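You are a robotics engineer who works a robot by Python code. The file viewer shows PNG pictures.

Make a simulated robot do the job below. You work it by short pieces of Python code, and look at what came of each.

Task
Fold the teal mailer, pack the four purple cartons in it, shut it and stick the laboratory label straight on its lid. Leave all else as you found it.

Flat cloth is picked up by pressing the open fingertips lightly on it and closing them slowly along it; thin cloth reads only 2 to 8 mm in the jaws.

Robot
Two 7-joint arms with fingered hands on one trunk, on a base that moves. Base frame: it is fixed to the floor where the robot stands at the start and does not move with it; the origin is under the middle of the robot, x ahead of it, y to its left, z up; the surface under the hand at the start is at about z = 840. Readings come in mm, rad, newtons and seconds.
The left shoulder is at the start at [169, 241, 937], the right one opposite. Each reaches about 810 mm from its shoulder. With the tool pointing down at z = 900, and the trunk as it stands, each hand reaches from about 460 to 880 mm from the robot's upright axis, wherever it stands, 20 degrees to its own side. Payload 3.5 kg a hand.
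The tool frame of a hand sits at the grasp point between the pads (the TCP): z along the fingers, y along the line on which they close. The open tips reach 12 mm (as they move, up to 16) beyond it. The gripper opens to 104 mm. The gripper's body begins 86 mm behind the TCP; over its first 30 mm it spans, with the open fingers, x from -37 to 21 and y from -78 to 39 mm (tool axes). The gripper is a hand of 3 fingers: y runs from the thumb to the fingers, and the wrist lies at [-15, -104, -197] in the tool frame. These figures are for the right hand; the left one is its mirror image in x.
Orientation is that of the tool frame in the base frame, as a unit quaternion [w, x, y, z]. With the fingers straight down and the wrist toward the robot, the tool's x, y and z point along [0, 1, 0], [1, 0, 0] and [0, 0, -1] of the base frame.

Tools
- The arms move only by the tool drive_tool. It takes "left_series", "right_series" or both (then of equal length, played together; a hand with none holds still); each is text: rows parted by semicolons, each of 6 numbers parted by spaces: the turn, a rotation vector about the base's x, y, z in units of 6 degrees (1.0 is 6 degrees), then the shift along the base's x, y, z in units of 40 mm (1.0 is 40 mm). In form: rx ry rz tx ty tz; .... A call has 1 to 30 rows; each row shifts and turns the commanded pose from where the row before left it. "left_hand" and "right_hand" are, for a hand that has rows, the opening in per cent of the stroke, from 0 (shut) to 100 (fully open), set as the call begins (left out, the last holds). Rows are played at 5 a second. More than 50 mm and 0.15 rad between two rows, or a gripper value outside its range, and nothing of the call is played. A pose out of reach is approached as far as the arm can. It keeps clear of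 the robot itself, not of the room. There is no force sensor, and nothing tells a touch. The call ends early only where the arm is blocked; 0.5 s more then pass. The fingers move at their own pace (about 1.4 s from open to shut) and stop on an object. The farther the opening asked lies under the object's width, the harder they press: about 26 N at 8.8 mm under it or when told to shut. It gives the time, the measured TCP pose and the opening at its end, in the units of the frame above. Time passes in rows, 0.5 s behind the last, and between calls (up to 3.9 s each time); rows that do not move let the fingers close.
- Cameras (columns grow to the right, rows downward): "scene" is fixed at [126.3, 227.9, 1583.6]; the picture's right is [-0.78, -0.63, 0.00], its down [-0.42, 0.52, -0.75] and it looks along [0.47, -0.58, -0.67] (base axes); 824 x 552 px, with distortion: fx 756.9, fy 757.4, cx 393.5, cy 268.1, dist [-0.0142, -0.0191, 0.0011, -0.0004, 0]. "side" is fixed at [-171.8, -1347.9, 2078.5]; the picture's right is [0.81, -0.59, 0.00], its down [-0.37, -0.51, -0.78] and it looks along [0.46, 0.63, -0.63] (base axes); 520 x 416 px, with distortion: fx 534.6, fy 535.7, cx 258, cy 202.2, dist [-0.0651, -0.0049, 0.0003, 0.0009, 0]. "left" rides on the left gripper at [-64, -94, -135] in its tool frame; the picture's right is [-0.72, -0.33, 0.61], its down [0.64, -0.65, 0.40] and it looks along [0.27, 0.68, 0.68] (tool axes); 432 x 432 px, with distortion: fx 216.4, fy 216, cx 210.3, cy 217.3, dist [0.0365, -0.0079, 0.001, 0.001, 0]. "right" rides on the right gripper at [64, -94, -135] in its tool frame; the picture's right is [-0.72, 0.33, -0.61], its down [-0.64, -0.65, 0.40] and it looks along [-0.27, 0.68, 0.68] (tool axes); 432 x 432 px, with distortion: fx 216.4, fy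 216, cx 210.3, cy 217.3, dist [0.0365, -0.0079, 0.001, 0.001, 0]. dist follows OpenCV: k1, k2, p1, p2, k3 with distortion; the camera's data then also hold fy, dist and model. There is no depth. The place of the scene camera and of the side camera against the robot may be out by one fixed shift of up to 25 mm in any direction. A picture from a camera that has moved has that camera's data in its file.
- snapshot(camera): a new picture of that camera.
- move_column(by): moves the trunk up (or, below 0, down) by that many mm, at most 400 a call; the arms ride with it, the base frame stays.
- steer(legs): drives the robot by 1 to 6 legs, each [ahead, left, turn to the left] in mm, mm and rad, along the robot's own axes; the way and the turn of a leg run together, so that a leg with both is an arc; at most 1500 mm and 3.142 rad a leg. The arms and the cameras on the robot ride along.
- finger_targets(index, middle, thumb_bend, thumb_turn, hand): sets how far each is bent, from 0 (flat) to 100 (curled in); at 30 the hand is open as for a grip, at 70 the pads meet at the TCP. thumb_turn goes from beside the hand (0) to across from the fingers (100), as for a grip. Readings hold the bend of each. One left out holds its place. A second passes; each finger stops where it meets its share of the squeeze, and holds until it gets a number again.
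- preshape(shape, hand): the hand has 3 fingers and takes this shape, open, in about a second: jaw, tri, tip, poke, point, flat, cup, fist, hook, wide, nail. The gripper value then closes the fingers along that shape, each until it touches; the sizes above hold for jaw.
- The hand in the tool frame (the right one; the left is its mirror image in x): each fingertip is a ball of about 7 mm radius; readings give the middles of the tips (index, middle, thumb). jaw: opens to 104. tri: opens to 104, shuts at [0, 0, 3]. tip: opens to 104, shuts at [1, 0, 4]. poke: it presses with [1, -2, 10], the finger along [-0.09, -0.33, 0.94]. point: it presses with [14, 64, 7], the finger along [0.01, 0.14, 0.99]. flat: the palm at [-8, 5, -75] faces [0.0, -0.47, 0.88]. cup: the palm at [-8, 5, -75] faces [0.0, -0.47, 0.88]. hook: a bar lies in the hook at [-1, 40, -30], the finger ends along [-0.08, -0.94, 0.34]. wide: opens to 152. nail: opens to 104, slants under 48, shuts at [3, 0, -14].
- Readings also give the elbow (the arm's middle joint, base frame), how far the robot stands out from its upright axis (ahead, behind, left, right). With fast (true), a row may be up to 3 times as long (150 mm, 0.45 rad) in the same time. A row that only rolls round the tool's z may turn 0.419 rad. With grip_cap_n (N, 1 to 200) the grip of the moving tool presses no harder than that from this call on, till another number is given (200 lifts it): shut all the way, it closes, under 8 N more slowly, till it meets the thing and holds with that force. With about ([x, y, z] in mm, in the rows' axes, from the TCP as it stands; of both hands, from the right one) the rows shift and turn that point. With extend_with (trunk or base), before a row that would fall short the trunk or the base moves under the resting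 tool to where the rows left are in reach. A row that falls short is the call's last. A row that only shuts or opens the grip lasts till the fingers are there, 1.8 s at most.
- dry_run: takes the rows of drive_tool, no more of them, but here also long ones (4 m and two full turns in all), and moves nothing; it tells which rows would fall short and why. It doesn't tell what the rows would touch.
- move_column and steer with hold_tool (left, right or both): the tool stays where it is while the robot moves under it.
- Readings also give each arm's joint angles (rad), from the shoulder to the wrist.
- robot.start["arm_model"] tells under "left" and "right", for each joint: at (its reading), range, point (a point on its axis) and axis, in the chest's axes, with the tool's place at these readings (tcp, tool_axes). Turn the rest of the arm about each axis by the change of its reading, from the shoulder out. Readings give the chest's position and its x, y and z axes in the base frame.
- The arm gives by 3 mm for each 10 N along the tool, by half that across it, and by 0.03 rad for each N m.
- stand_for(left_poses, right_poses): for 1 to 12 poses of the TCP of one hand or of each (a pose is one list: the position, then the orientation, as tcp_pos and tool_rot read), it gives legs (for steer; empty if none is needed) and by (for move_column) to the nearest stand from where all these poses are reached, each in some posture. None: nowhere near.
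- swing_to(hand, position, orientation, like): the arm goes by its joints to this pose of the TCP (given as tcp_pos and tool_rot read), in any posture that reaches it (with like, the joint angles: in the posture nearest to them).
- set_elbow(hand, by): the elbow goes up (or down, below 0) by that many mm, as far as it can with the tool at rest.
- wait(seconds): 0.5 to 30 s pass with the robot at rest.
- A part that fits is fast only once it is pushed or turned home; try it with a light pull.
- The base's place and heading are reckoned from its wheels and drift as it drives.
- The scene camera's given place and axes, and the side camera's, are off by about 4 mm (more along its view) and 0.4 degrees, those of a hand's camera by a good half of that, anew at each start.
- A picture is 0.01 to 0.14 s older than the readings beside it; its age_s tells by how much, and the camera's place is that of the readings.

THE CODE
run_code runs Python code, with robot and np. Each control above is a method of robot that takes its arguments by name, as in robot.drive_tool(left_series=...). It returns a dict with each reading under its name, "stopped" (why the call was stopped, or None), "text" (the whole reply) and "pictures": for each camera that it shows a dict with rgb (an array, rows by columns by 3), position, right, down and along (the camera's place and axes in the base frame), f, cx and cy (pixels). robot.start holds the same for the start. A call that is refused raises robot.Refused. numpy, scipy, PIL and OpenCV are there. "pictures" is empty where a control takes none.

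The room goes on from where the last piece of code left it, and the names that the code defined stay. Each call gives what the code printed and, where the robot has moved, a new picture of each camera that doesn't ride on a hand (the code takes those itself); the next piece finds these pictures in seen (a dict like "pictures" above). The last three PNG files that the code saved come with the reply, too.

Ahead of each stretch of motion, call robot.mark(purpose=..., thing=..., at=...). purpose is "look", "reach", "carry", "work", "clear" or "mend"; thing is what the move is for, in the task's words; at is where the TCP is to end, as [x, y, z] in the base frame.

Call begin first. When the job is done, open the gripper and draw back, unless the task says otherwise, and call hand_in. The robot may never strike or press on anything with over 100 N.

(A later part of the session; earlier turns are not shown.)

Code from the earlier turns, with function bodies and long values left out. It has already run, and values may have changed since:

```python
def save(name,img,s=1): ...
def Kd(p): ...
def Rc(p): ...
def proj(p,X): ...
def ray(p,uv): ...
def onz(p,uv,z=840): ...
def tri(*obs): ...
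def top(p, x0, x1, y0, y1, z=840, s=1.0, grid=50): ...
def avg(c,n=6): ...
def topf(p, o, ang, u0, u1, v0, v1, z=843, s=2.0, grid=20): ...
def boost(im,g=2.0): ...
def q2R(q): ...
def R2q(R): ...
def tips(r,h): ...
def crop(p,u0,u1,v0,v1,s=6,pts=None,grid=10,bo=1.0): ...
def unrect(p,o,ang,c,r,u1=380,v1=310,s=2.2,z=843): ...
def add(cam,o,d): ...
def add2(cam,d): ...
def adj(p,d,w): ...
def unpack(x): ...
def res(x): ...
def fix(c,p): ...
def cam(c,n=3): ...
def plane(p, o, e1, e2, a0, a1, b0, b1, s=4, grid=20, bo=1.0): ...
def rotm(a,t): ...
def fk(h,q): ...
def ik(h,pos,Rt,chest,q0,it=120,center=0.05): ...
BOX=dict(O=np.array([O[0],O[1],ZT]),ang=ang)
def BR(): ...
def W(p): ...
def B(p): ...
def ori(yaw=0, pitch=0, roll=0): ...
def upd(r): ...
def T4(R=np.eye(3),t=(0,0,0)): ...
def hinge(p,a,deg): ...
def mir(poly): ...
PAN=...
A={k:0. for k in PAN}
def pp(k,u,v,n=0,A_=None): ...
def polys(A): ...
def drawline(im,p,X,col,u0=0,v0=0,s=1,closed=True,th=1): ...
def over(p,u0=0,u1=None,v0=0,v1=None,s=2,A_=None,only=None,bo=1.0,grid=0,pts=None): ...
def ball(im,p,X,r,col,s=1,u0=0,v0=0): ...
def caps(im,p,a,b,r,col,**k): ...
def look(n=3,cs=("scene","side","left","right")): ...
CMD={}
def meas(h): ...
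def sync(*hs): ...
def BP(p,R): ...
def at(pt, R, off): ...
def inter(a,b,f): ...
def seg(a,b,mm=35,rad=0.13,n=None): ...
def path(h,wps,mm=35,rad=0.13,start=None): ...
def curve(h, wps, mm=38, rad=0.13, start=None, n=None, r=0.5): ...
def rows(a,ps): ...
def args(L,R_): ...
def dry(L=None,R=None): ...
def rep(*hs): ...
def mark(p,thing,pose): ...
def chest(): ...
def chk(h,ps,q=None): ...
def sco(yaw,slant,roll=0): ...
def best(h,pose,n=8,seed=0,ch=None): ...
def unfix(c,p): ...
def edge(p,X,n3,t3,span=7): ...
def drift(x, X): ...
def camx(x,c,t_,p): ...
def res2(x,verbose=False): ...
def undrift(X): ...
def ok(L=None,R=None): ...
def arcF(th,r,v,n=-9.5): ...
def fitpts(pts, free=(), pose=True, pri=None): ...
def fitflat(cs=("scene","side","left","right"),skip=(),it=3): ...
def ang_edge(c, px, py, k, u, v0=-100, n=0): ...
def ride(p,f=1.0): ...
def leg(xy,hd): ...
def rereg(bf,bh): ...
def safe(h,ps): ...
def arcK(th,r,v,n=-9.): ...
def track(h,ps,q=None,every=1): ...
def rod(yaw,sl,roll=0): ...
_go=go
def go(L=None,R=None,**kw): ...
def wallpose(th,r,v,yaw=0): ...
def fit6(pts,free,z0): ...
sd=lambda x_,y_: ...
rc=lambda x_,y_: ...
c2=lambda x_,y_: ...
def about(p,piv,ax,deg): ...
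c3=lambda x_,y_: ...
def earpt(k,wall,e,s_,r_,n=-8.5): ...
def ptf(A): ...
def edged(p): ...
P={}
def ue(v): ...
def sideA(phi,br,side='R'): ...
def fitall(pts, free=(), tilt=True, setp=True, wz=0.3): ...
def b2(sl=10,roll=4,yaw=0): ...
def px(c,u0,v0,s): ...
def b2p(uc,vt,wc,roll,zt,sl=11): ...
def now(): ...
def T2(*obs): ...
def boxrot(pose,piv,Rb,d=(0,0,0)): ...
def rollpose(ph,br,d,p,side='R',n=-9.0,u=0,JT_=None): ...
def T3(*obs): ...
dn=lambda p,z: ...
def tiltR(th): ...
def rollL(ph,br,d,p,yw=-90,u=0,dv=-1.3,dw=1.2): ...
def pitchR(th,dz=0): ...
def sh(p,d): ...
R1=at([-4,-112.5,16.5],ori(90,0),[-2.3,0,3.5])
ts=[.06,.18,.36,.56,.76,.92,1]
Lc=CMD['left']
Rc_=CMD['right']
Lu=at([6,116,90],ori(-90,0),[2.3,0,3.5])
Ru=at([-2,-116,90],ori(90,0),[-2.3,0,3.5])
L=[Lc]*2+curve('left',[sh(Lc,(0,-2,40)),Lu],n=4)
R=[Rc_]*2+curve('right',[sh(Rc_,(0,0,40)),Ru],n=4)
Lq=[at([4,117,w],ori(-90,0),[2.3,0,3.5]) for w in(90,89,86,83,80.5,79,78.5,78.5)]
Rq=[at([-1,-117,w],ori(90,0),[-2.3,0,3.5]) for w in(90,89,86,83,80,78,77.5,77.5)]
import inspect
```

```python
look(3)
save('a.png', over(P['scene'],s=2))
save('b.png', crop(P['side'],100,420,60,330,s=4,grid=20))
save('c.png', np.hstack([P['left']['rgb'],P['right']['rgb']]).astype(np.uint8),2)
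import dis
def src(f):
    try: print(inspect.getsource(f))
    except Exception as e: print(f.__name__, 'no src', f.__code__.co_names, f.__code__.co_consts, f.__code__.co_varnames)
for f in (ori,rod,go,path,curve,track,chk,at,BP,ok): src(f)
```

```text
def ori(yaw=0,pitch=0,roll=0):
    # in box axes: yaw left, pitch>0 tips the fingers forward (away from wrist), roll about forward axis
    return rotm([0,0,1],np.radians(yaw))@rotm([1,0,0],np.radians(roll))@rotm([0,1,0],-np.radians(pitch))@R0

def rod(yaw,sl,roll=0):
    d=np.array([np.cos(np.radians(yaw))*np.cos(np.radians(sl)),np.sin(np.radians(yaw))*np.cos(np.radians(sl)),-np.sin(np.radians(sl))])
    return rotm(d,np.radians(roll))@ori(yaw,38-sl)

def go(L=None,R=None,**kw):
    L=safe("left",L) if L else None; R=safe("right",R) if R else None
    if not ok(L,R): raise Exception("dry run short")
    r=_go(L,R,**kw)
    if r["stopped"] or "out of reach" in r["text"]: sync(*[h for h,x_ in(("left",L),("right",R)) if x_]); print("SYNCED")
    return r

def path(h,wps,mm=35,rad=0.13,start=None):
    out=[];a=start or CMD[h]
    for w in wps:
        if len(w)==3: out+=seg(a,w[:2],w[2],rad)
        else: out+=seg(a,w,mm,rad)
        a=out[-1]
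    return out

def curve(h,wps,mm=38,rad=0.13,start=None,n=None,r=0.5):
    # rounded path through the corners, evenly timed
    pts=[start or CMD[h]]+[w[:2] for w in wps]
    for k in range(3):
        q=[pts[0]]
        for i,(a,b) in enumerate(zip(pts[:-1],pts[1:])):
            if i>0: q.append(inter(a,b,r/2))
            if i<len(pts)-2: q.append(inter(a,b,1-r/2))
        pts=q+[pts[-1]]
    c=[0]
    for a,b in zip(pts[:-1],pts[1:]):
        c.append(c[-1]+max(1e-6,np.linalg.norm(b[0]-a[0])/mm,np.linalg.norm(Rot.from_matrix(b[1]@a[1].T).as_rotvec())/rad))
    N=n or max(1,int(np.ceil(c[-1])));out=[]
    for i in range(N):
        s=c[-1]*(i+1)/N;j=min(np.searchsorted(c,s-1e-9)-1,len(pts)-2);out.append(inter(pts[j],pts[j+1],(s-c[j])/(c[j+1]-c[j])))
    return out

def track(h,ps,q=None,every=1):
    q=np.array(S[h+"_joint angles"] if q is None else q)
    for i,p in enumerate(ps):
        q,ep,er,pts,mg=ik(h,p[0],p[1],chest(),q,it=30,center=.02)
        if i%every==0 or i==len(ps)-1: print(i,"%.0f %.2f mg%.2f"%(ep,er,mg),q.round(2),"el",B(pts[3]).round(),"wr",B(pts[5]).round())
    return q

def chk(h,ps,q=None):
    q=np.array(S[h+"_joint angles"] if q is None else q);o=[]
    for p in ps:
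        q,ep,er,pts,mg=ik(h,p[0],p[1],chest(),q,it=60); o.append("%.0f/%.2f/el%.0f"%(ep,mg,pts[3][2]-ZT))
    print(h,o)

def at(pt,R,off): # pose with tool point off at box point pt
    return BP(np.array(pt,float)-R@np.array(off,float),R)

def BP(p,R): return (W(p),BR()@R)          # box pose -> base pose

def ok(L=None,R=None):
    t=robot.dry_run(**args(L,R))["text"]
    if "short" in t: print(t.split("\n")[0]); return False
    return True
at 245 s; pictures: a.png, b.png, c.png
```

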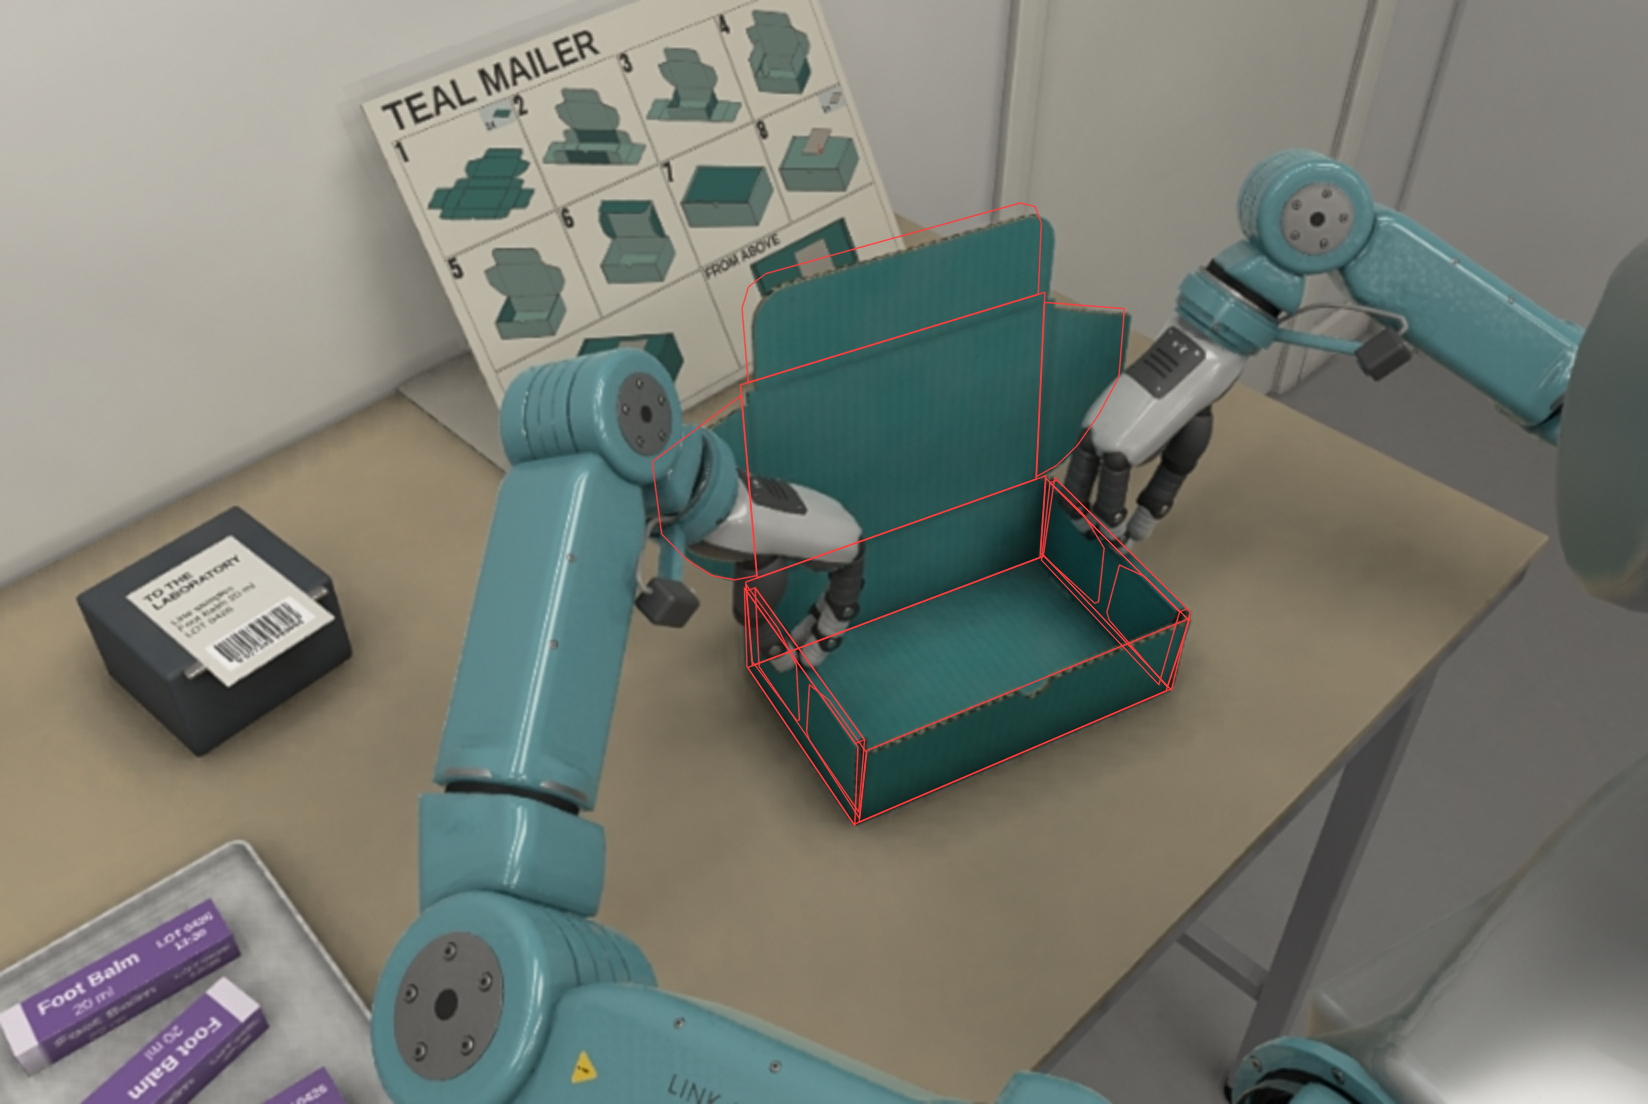

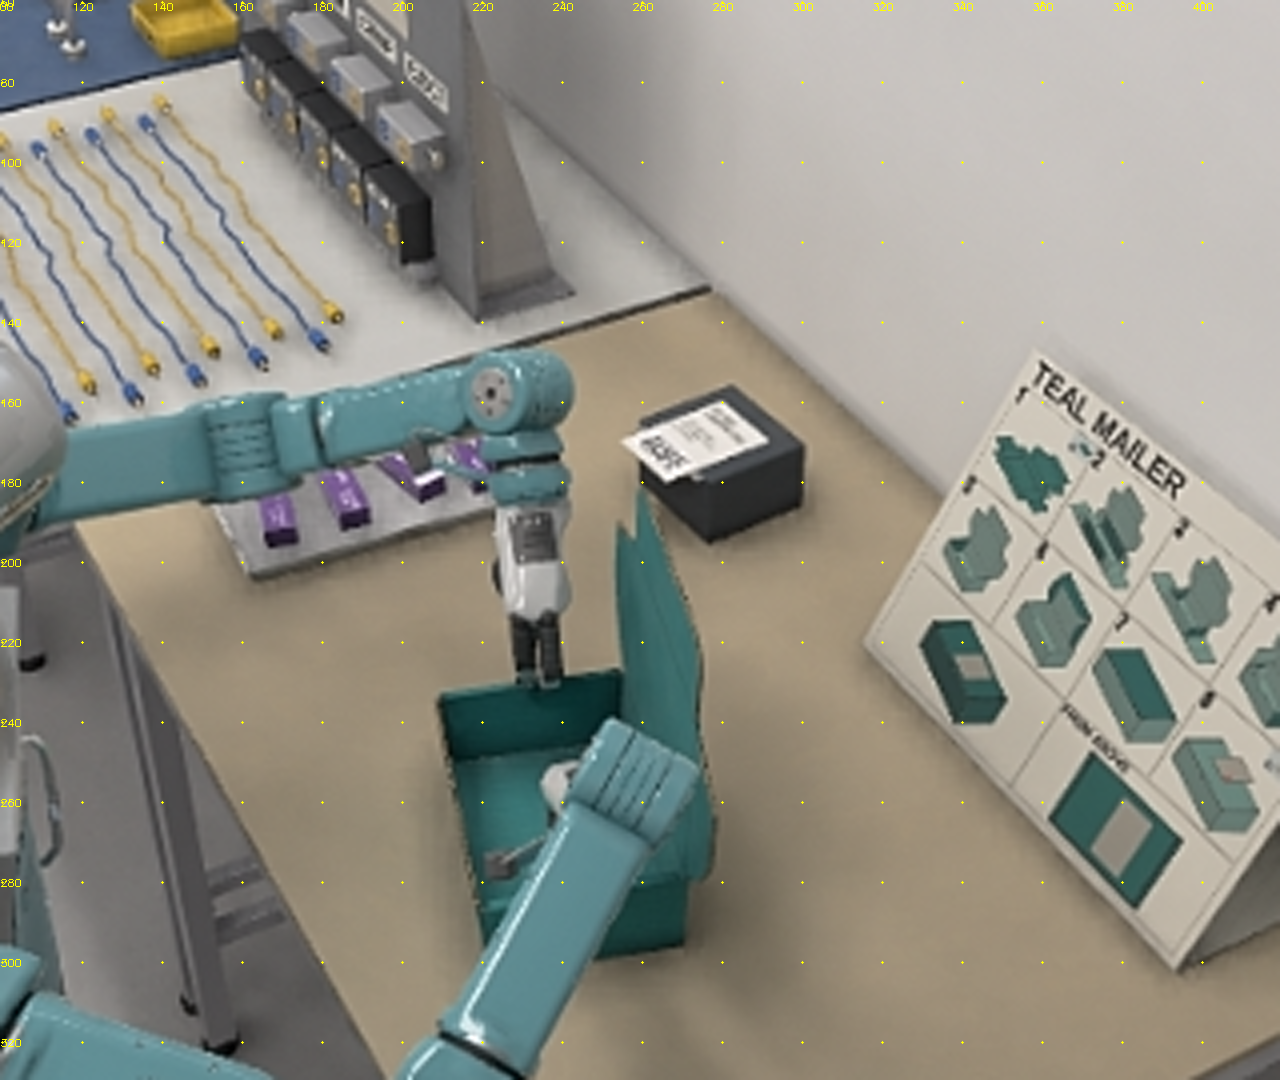

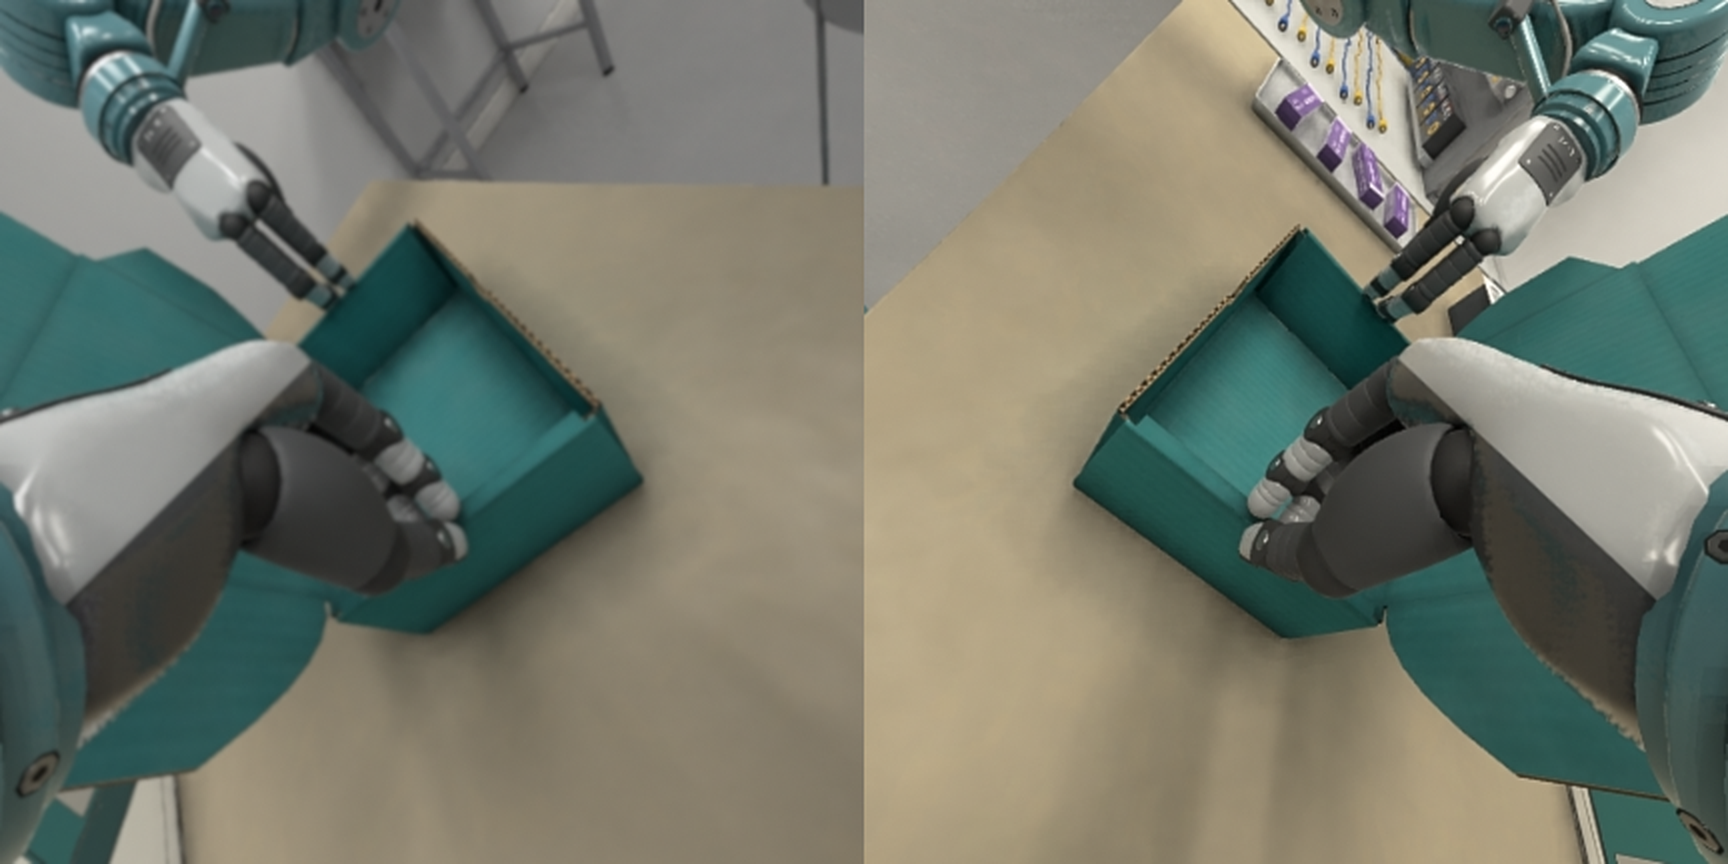

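```python
ps=robot.start['pictures']
print(ps.keys())
save('a.png', crop(ps['side'],130,260,130,220,s=10,grid=10))
save('b.png', crop(P['scene'],0,220,400,552,s=6,grid=10))
save('c.png', np.hstack([np.array(top(ps['side'],380,760,-30,290,z=866,s=2.0,grid=50)),np.array(top(P['scene'],380,760,-30,290,z=866,s=2.0,grid=50))]))
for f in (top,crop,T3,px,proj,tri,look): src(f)
```

```text
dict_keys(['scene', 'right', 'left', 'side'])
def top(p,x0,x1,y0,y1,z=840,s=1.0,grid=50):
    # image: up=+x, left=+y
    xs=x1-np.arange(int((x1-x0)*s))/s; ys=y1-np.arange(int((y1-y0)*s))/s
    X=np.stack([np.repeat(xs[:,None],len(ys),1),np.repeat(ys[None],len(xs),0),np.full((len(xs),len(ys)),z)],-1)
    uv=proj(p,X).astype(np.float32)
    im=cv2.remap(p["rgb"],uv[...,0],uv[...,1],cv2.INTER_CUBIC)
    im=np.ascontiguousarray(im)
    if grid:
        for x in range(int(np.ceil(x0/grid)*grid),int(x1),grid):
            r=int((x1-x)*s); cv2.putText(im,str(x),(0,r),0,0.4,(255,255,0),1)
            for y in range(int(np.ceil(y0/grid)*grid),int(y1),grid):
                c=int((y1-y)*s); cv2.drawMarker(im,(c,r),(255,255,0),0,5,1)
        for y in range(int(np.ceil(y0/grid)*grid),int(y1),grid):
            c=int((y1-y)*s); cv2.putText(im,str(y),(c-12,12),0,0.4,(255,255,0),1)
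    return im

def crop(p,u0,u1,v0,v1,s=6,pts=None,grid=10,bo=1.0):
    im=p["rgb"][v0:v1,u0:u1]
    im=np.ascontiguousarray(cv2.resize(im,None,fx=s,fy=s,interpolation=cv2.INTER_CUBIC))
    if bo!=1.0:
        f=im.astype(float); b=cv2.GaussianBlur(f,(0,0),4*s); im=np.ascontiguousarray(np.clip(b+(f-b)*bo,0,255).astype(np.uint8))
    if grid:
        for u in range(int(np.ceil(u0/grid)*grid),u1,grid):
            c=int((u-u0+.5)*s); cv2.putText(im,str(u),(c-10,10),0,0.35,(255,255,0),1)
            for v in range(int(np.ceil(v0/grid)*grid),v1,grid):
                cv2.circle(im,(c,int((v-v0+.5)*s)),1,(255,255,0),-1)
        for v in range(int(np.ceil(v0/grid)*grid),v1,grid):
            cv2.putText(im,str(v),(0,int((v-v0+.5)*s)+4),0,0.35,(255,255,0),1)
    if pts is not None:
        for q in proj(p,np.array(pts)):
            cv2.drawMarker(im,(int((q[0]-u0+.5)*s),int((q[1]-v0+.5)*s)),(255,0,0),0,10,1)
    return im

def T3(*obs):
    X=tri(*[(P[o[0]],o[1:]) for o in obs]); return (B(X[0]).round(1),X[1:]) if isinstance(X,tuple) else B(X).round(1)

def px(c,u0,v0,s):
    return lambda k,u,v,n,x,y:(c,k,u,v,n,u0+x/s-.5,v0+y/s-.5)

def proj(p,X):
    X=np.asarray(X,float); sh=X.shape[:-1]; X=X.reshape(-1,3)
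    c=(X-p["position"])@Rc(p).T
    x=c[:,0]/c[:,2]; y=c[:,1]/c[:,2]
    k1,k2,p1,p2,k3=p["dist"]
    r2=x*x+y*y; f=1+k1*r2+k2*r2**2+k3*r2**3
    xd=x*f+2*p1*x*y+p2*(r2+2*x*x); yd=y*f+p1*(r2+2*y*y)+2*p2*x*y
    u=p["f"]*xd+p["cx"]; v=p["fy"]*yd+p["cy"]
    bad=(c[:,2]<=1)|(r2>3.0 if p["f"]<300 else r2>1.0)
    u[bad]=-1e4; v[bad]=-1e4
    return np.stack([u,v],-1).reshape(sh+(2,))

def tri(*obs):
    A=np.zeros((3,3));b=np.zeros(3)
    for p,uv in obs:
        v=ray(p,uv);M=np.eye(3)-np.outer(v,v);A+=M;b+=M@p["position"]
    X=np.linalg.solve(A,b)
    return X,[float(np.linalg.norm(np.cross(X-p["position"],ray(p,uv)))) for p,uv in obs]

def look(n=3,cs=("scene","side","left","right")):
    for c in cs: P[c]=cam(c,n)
at 245 s; pictures: a.png, b.png, c.png
```

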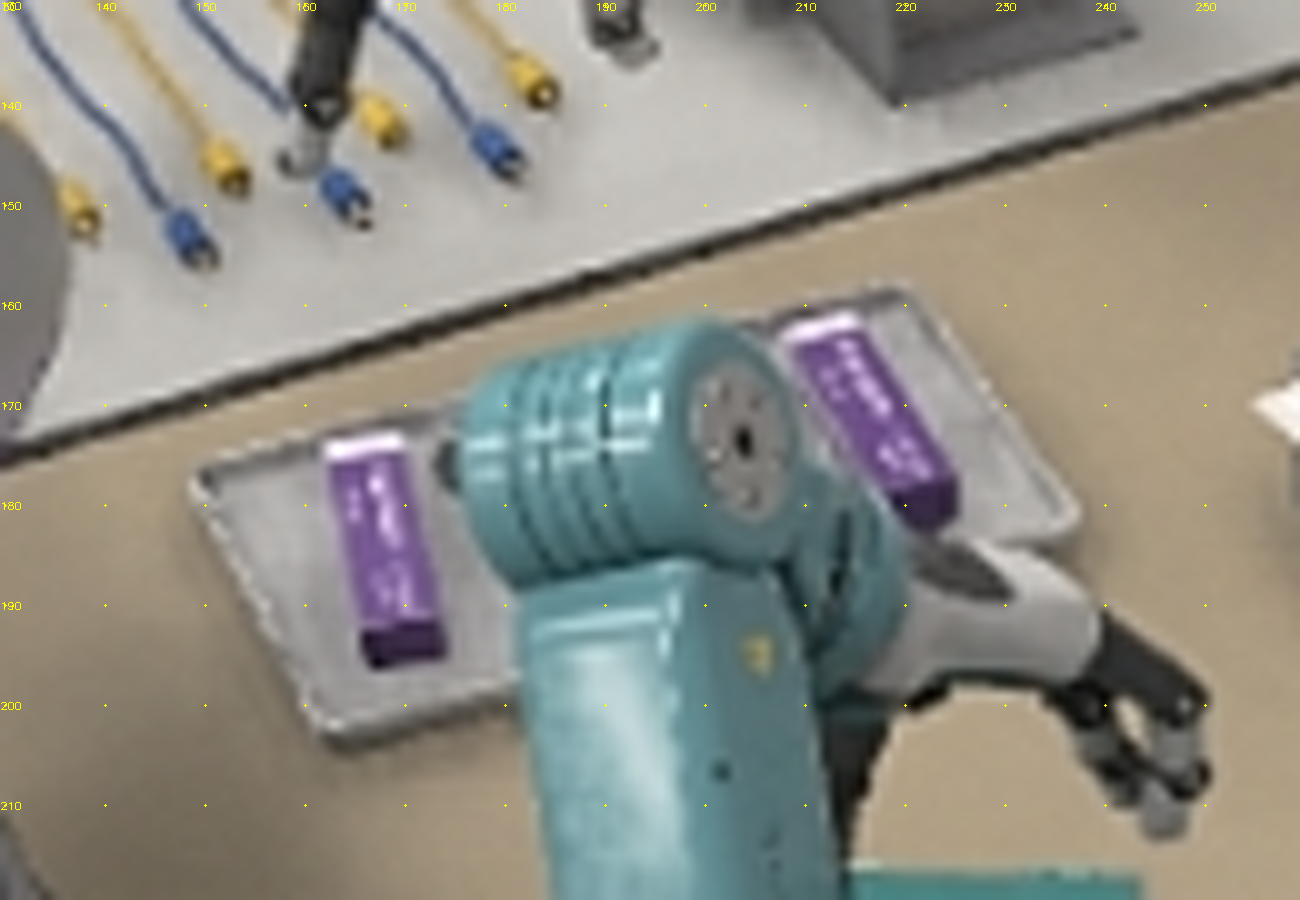

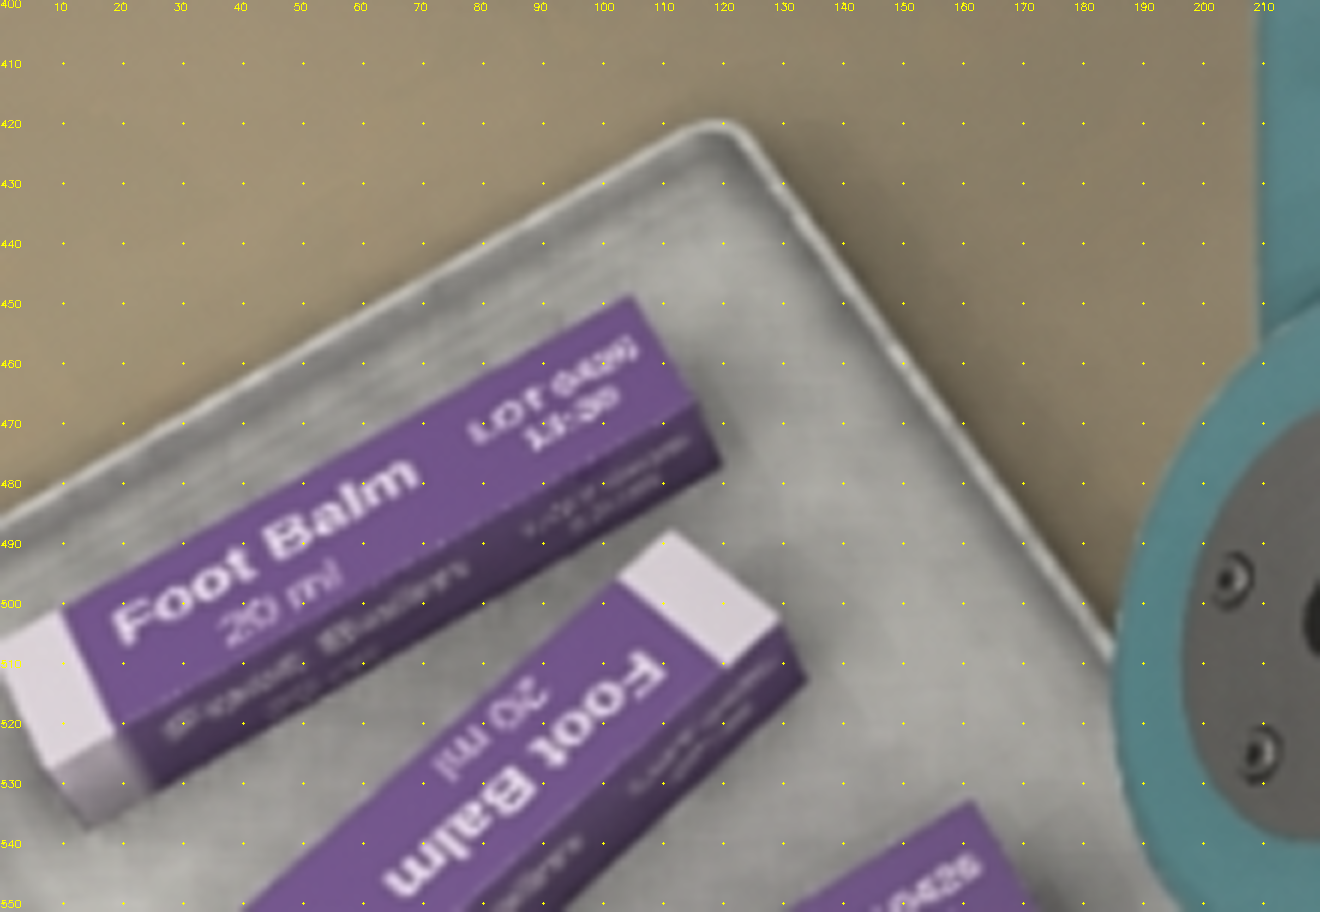

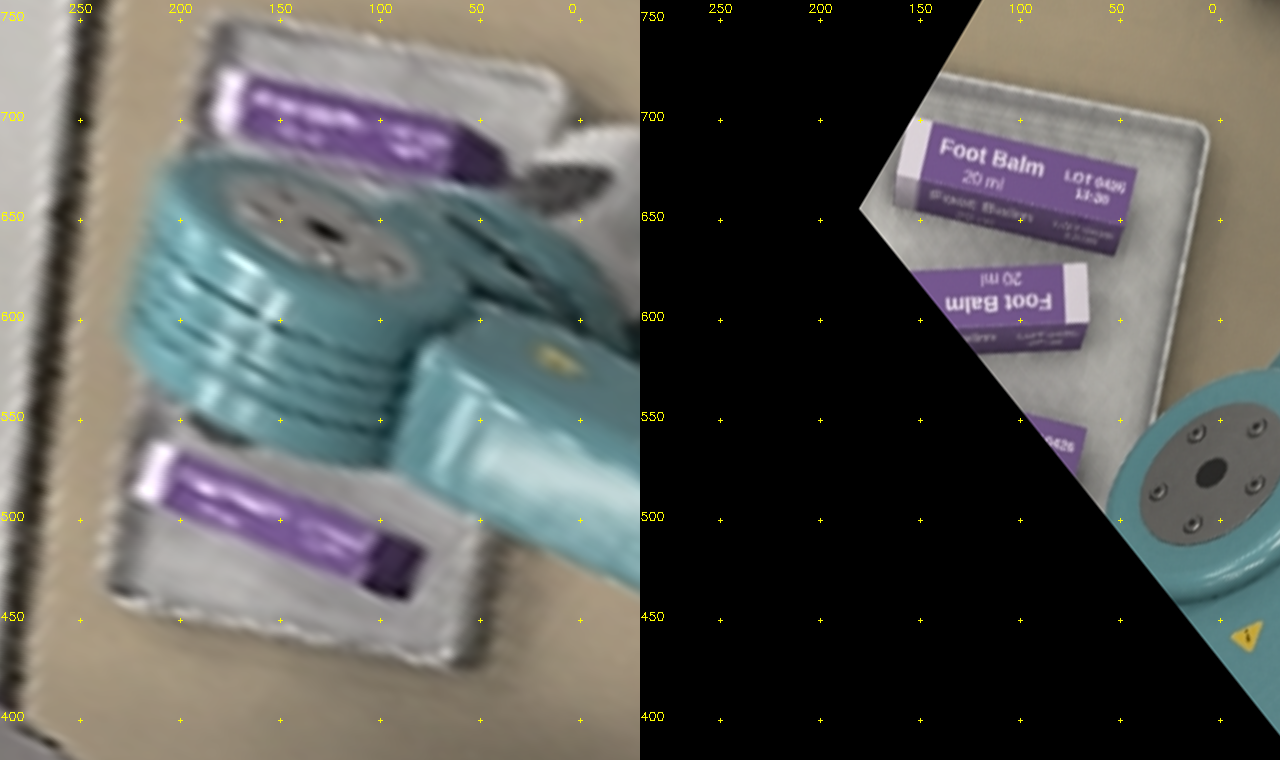

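```python
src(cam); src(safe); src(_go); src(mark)
sd=dict(P['side']); sd['rgb']=ps['side']['rgb']
save('a.png', np.hstack([top(sd,380,760,-30,290,z=866,s=2.0,grid=50),top(P['side'],380,760,-30,290,z=866,s=2.0,grid=50)]))
def Rb_(yaw,pitch=0,roll=0): return ori(yaw,pitch,roll)   # same formula in base axes
C=[(487,141,-20),(544,128,-12),(611,125,2),(674,101,-12)]
p0=CMD['left']
for x,y,yw in C:
    ps_=curve('left',[sh(p0,(0,0,50)),(np.array([x,y,935.]),ori(yw))])+seg((np.array([x,y,935.]),ori(yw)),(np.array([x,y,857.]),ori(yw)),30,0.13)
    print(len(ps_),ok(ps_)); q=track('left',ps_,every=4)
```

```text
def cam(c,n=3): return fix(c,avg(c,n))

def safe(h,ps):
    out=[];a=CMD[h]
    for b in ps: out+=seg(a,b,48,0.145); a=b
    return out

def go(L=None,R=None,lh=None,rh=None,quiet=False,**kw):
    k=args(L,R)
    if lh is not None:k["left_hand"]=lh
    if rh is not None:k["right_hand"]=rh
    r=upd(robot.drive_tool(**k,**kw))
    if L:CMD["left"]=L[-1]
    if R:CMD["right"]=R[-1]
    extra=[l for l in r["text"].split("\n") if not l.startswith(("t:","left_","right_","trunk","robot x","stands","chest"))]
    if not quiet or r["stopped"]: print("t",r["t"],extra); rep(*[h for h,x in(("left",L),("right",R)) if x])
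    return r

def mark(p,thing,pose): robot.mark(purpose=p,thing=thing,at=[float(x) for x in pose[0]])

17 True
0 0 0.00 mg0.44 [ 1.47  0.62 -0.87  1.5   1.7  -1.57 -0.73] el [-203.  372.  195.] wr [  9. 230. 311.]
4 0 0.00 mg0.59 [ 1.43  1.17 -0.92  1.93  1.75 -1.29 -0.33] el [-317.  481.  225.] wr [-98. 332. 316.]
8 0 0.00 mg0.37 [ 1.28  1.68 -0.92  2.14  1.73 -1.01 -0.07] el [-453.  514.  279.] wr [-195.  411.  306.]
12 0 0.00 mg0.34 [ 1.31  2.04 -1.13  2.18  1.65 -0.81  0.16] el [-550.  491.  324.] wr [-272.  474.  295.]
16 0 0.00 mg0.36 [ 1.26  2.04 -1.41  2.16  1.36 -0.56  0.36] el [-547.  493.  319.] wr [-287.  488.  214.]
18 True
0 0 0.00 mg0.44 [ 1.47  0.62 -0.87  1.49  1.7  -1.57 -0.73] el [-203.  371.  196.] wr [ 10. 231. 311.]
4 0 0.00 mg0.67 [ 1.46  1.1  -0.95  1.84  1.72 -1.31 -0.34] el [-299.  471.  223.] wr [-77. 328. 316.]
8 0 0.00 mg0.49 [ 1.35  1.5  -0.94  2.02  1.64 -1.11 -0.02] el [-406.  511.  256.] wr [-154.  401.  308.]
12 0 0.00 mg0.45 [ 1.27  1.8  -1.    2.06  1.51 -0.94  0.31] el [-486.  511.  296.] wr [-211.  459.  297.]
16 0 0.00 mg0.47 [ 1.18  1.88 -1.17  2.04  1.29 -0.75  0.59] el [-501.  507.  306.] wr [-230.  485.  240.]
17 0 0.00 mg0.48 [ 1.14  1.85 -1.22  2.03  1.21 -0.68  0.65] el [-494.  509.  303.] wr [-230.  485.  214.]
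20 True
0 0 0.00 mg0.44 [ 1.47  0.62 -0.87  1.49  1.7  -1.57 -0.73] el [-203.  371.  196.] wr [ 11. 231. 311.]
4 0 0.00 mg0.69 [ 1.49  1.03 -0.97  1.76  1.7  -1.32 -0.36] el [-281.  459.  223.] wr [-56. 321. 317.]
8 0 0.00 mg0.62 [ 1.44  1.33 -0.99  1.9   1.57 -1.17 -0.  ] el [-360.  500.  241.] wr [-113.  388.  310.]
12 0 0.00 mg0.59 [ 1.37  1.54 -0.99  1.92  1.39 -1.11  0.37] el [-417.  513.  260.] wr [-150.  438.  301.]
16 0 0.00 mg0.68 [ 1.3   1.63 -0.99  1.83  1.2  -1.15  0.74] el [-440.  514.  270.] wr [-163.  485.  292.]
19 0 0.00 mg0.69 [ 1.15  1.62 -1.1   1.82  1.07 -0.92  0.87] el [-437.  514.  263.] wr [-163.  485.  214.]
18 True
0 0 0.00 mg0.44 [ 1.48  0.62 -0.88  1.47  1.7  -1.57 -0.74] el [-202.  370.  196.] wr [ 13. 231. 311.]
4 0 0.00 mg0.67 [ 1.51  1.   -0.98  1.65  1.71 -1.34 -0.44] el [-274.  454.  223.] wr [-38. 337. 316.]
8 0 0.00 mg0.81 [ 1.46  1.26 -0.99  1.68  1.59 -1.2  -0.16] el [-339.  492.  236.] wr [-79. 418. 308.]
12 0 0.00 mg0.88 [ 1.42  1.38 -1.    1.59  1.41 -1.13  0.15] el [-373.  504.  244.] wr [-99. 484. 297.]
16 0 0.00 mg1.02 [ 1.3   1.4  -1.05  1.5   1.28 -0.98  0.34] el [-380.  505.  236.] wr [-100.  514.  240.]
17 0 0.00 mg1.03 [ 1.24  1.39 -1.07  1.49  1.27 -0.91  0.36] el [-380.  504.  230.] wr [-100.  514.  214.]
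at 245 s; pictures: scene, side, a.png
```

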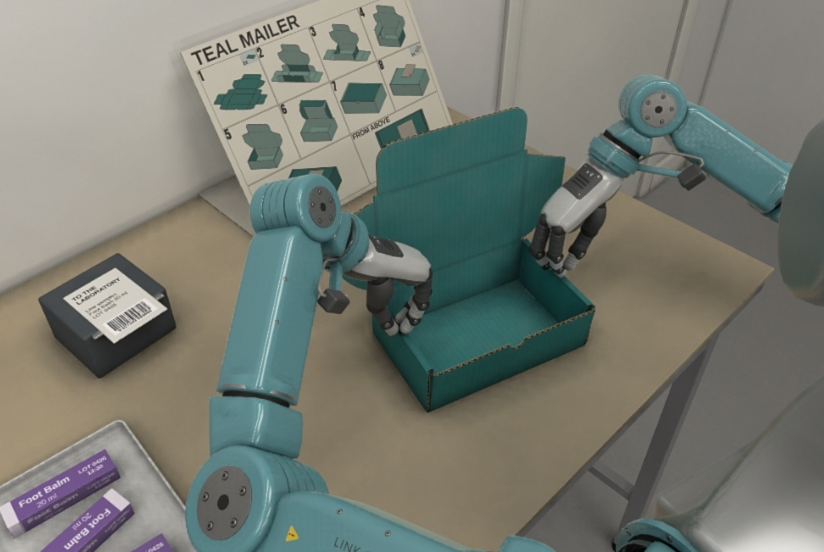

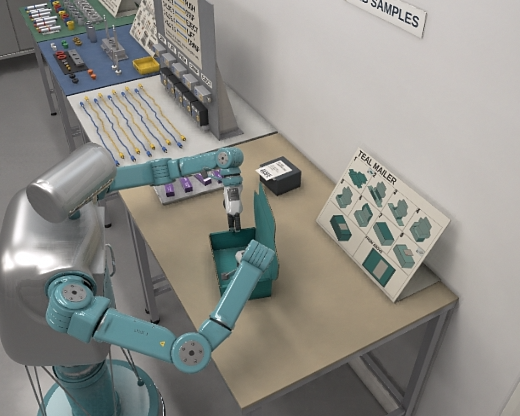

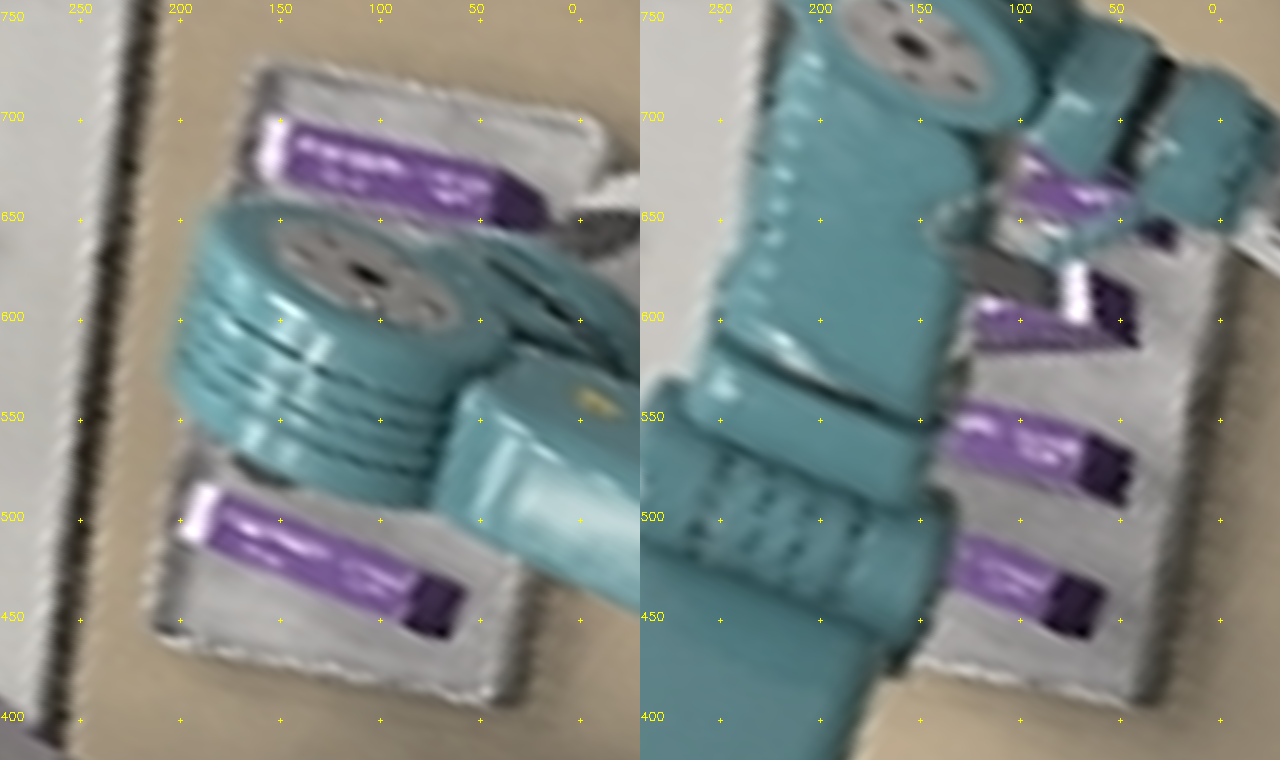

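```python
pL=CMD['left']; pR=CMD['right']
gL=(np.array([486,137.5,925.]),ori(-19))
gR=BP(np.array([-50,-240,190.]),ori(30,-5))
L=curve('left',[sh(pL,(0,0,55)),(gL[0]+np.array([0,-60,35.]),ori(-28)),gL],mm=42)
R=curve('right',[sh(pR,(0,0,60)),gR],n=len(L))
print(len(L)); track('right',R,every=5)
mark('reach','purple carton 1',(np.array([486,137.5,855.]),None))
go(L,R,lh=29)
look(3)
save('a.png', crop(P['left'],0,432,0,432,s=3,grid=20))
save('b.png', top(P['left'],400,760,0,260,z=866,s=3.0,grid=50))
```

```text
14
0 0 0.00 mg0.48 [ 1.48  0.49 -0.92  1.49  1.64 -1.52 -0.66] el [-181. -390.  190.] wr [  12. -221.  303.]
5 0 0.00 mg0.64 [ 1.71  0.75 -1.12  1.73  1.7  -1.37 -0.2 ] el [-210. -455.  251.] wr [ -41. -259.  358.]
10 0 0.00 mg0.58 [ 1.85  0.94 -1.22  1.93  1.61 -1.36  0.26] el [-249. -495.  281.] wr [ -92. -286.  382.]
13 0 0.00 mg0.50 [ 1.95  1.01 -1.28  2.01  1.56 -1.43  0.51] el [-269. -510.  295.] wr [-118. -296.  396.]
t 247.9 ["left joints allow a turn about the tool's z of: [2.094, 0.0]", "right joints allow a turn about the tool's z of: [2.967, -2.443]"]
left tcp(box) [-183.05  480.01   83.  ] err [-1.64  2.66 -2.  ] rot [-0.07 -0.35 -0.12] open 41.5 wide bend [53.0, 53.0, 55.0, 100.0] 
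   tips(box) [[-153.7, 476.0, 78.9], [-155.8, 493.9, 79.2], [-212.5, 478.8, 79.6]] tips(tool) [[-6.6, 28.9, 4.3], [11.4, 28.4, 4.0], [1.4, -29.5, 3.2]] 
   q [0.974, 2.204, -1.056, 2.182, 1.695, -0.52, 0.236] elbow [-548.88  468.05  385.5 ]
right tcp(box) [ -50.24 -241.59  191.2 ] err [-0.24 -1.59  1.2 ] rot [ 0.19  0.13 -0.38] open 5.2 jaw bend [69.0, 68.0, 68.0, 100.0] 
   tips(box) [[-45.8, -232.1, 186.0], [-37.3, -246.7, 186.6], [-59.2, -246.6, 189.1]] tips(tool) [[6.0, 9.0, 4.5], [-10.9, 9.1, 3.8], [0.1, -10.0, 3.0]] 
   q [1.532, 0.855, -0.719, 2.019, 1.386, -1.747, 0.485] elbow [-237.09 -483.06  222.5 ]
at 248 s; pictures: scene, side, a.png, b.png
```

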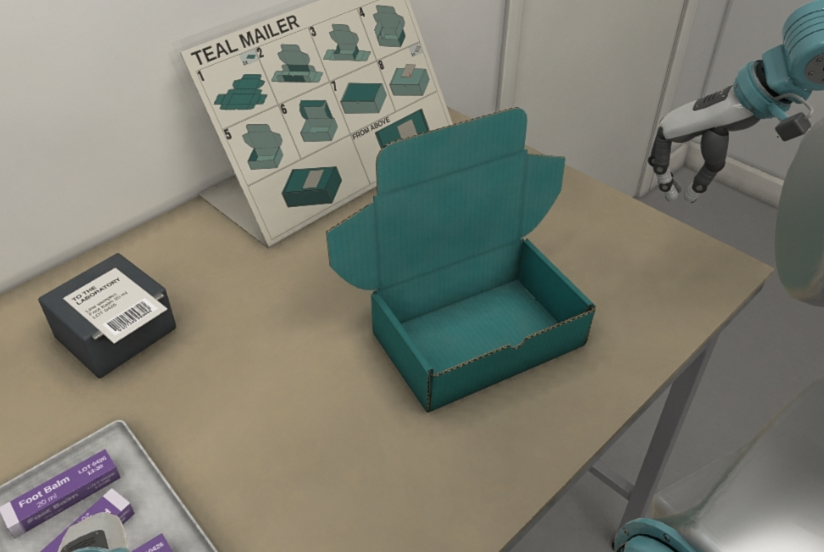

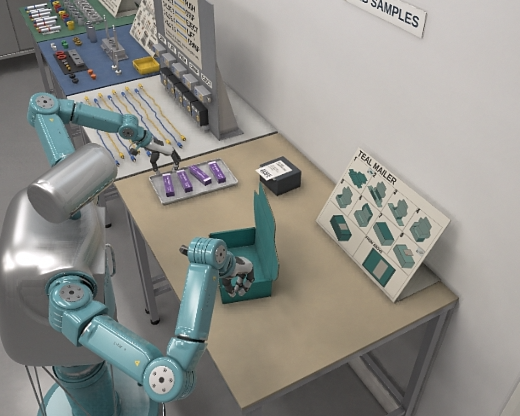

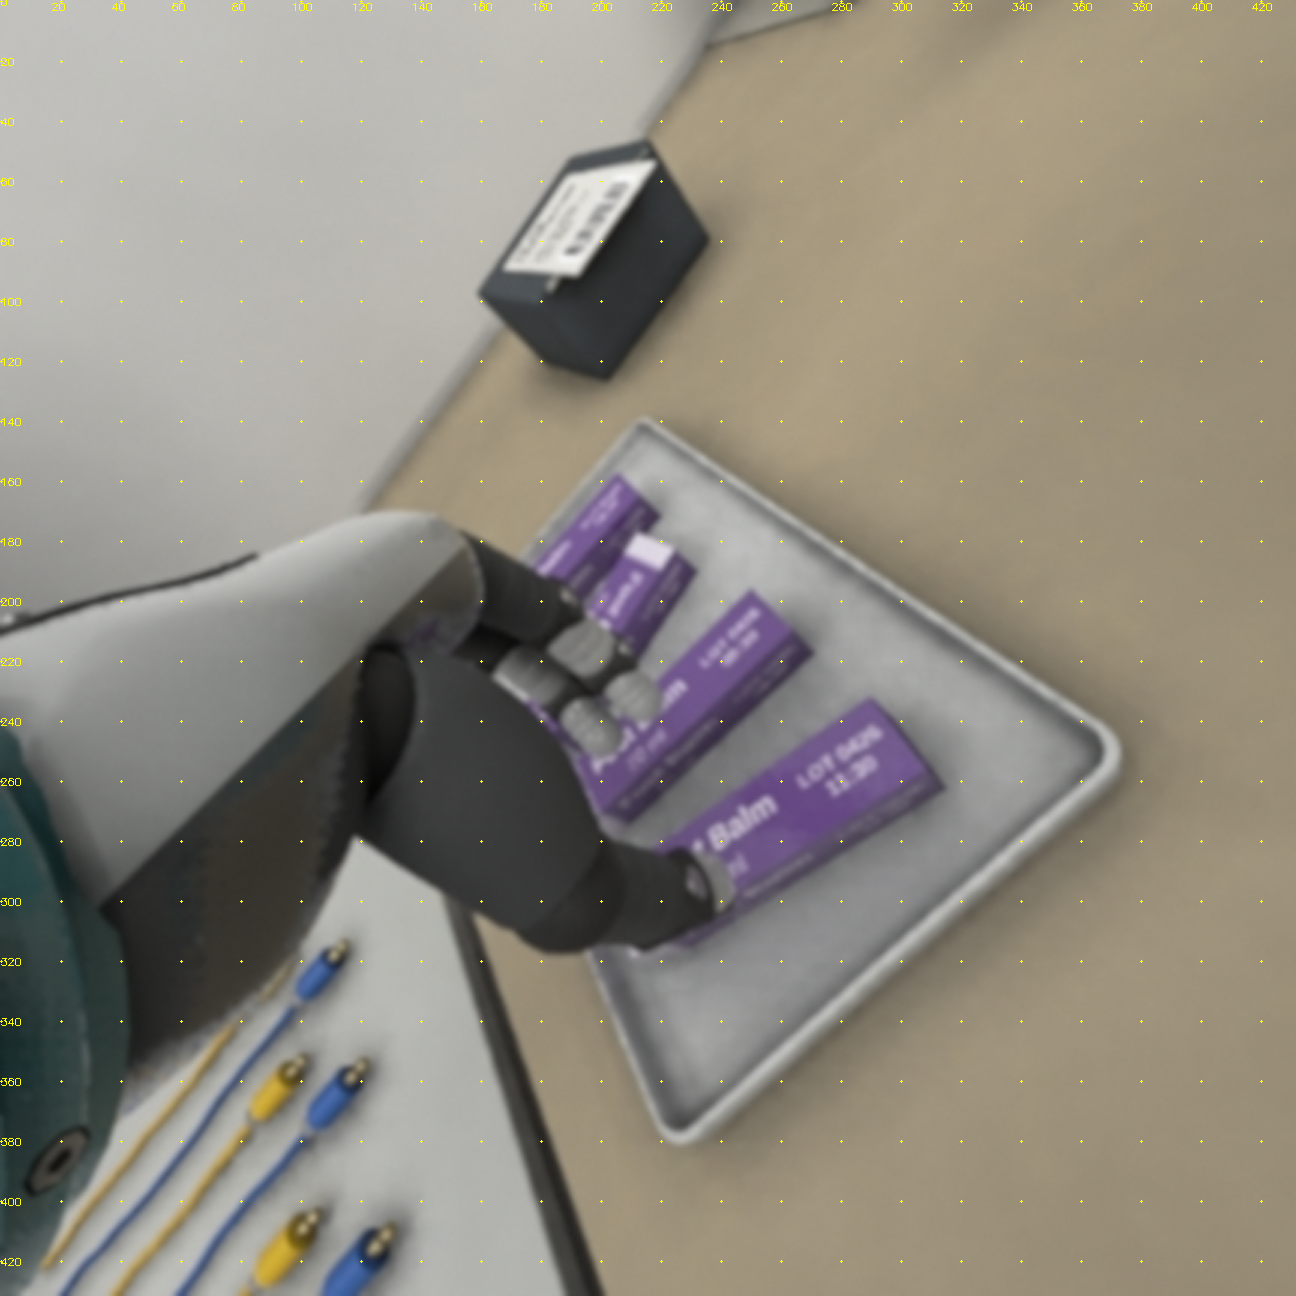

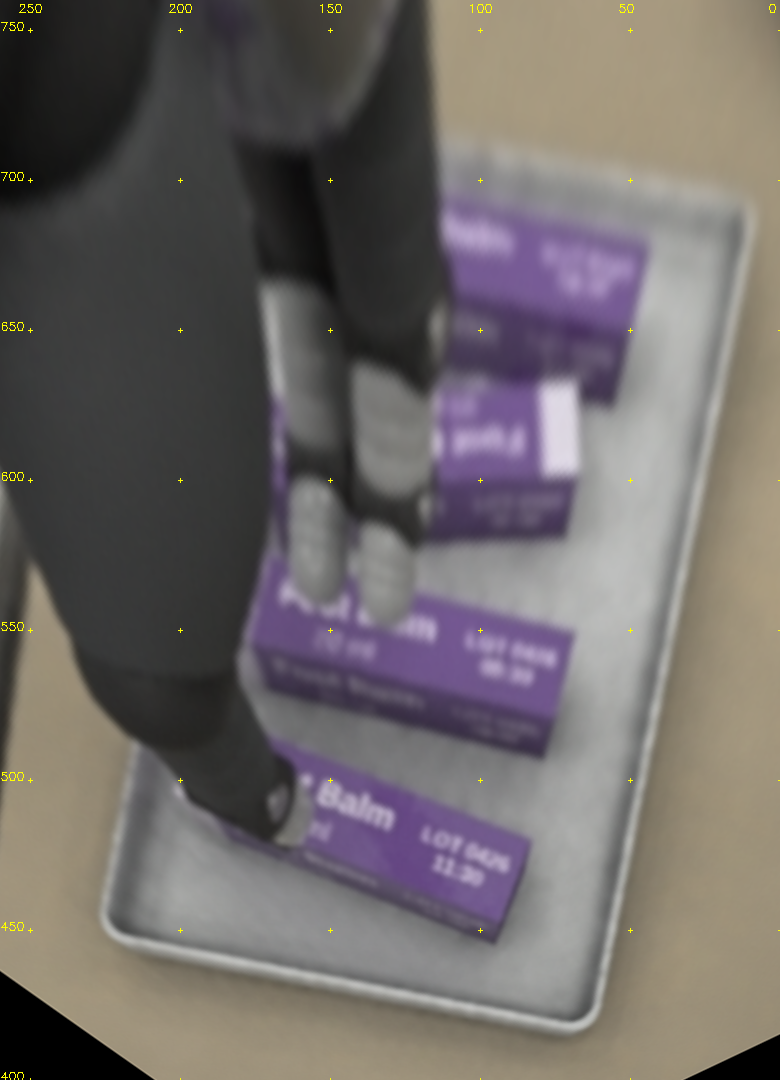

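```python
PL1=P['left']; PS1=P['scene']; PD1=P['side']
save('a.png', crop(P['left'],180,330,140,290,s=8,grid=10))
save('b.png', crop(P['scene'],60,200,430,552,s=8,grid=10))
print(P['left']['position'])
```

```text
[ 372.54  109.86 1061.58]
at 248 s; pictures: a.png, b.png
```

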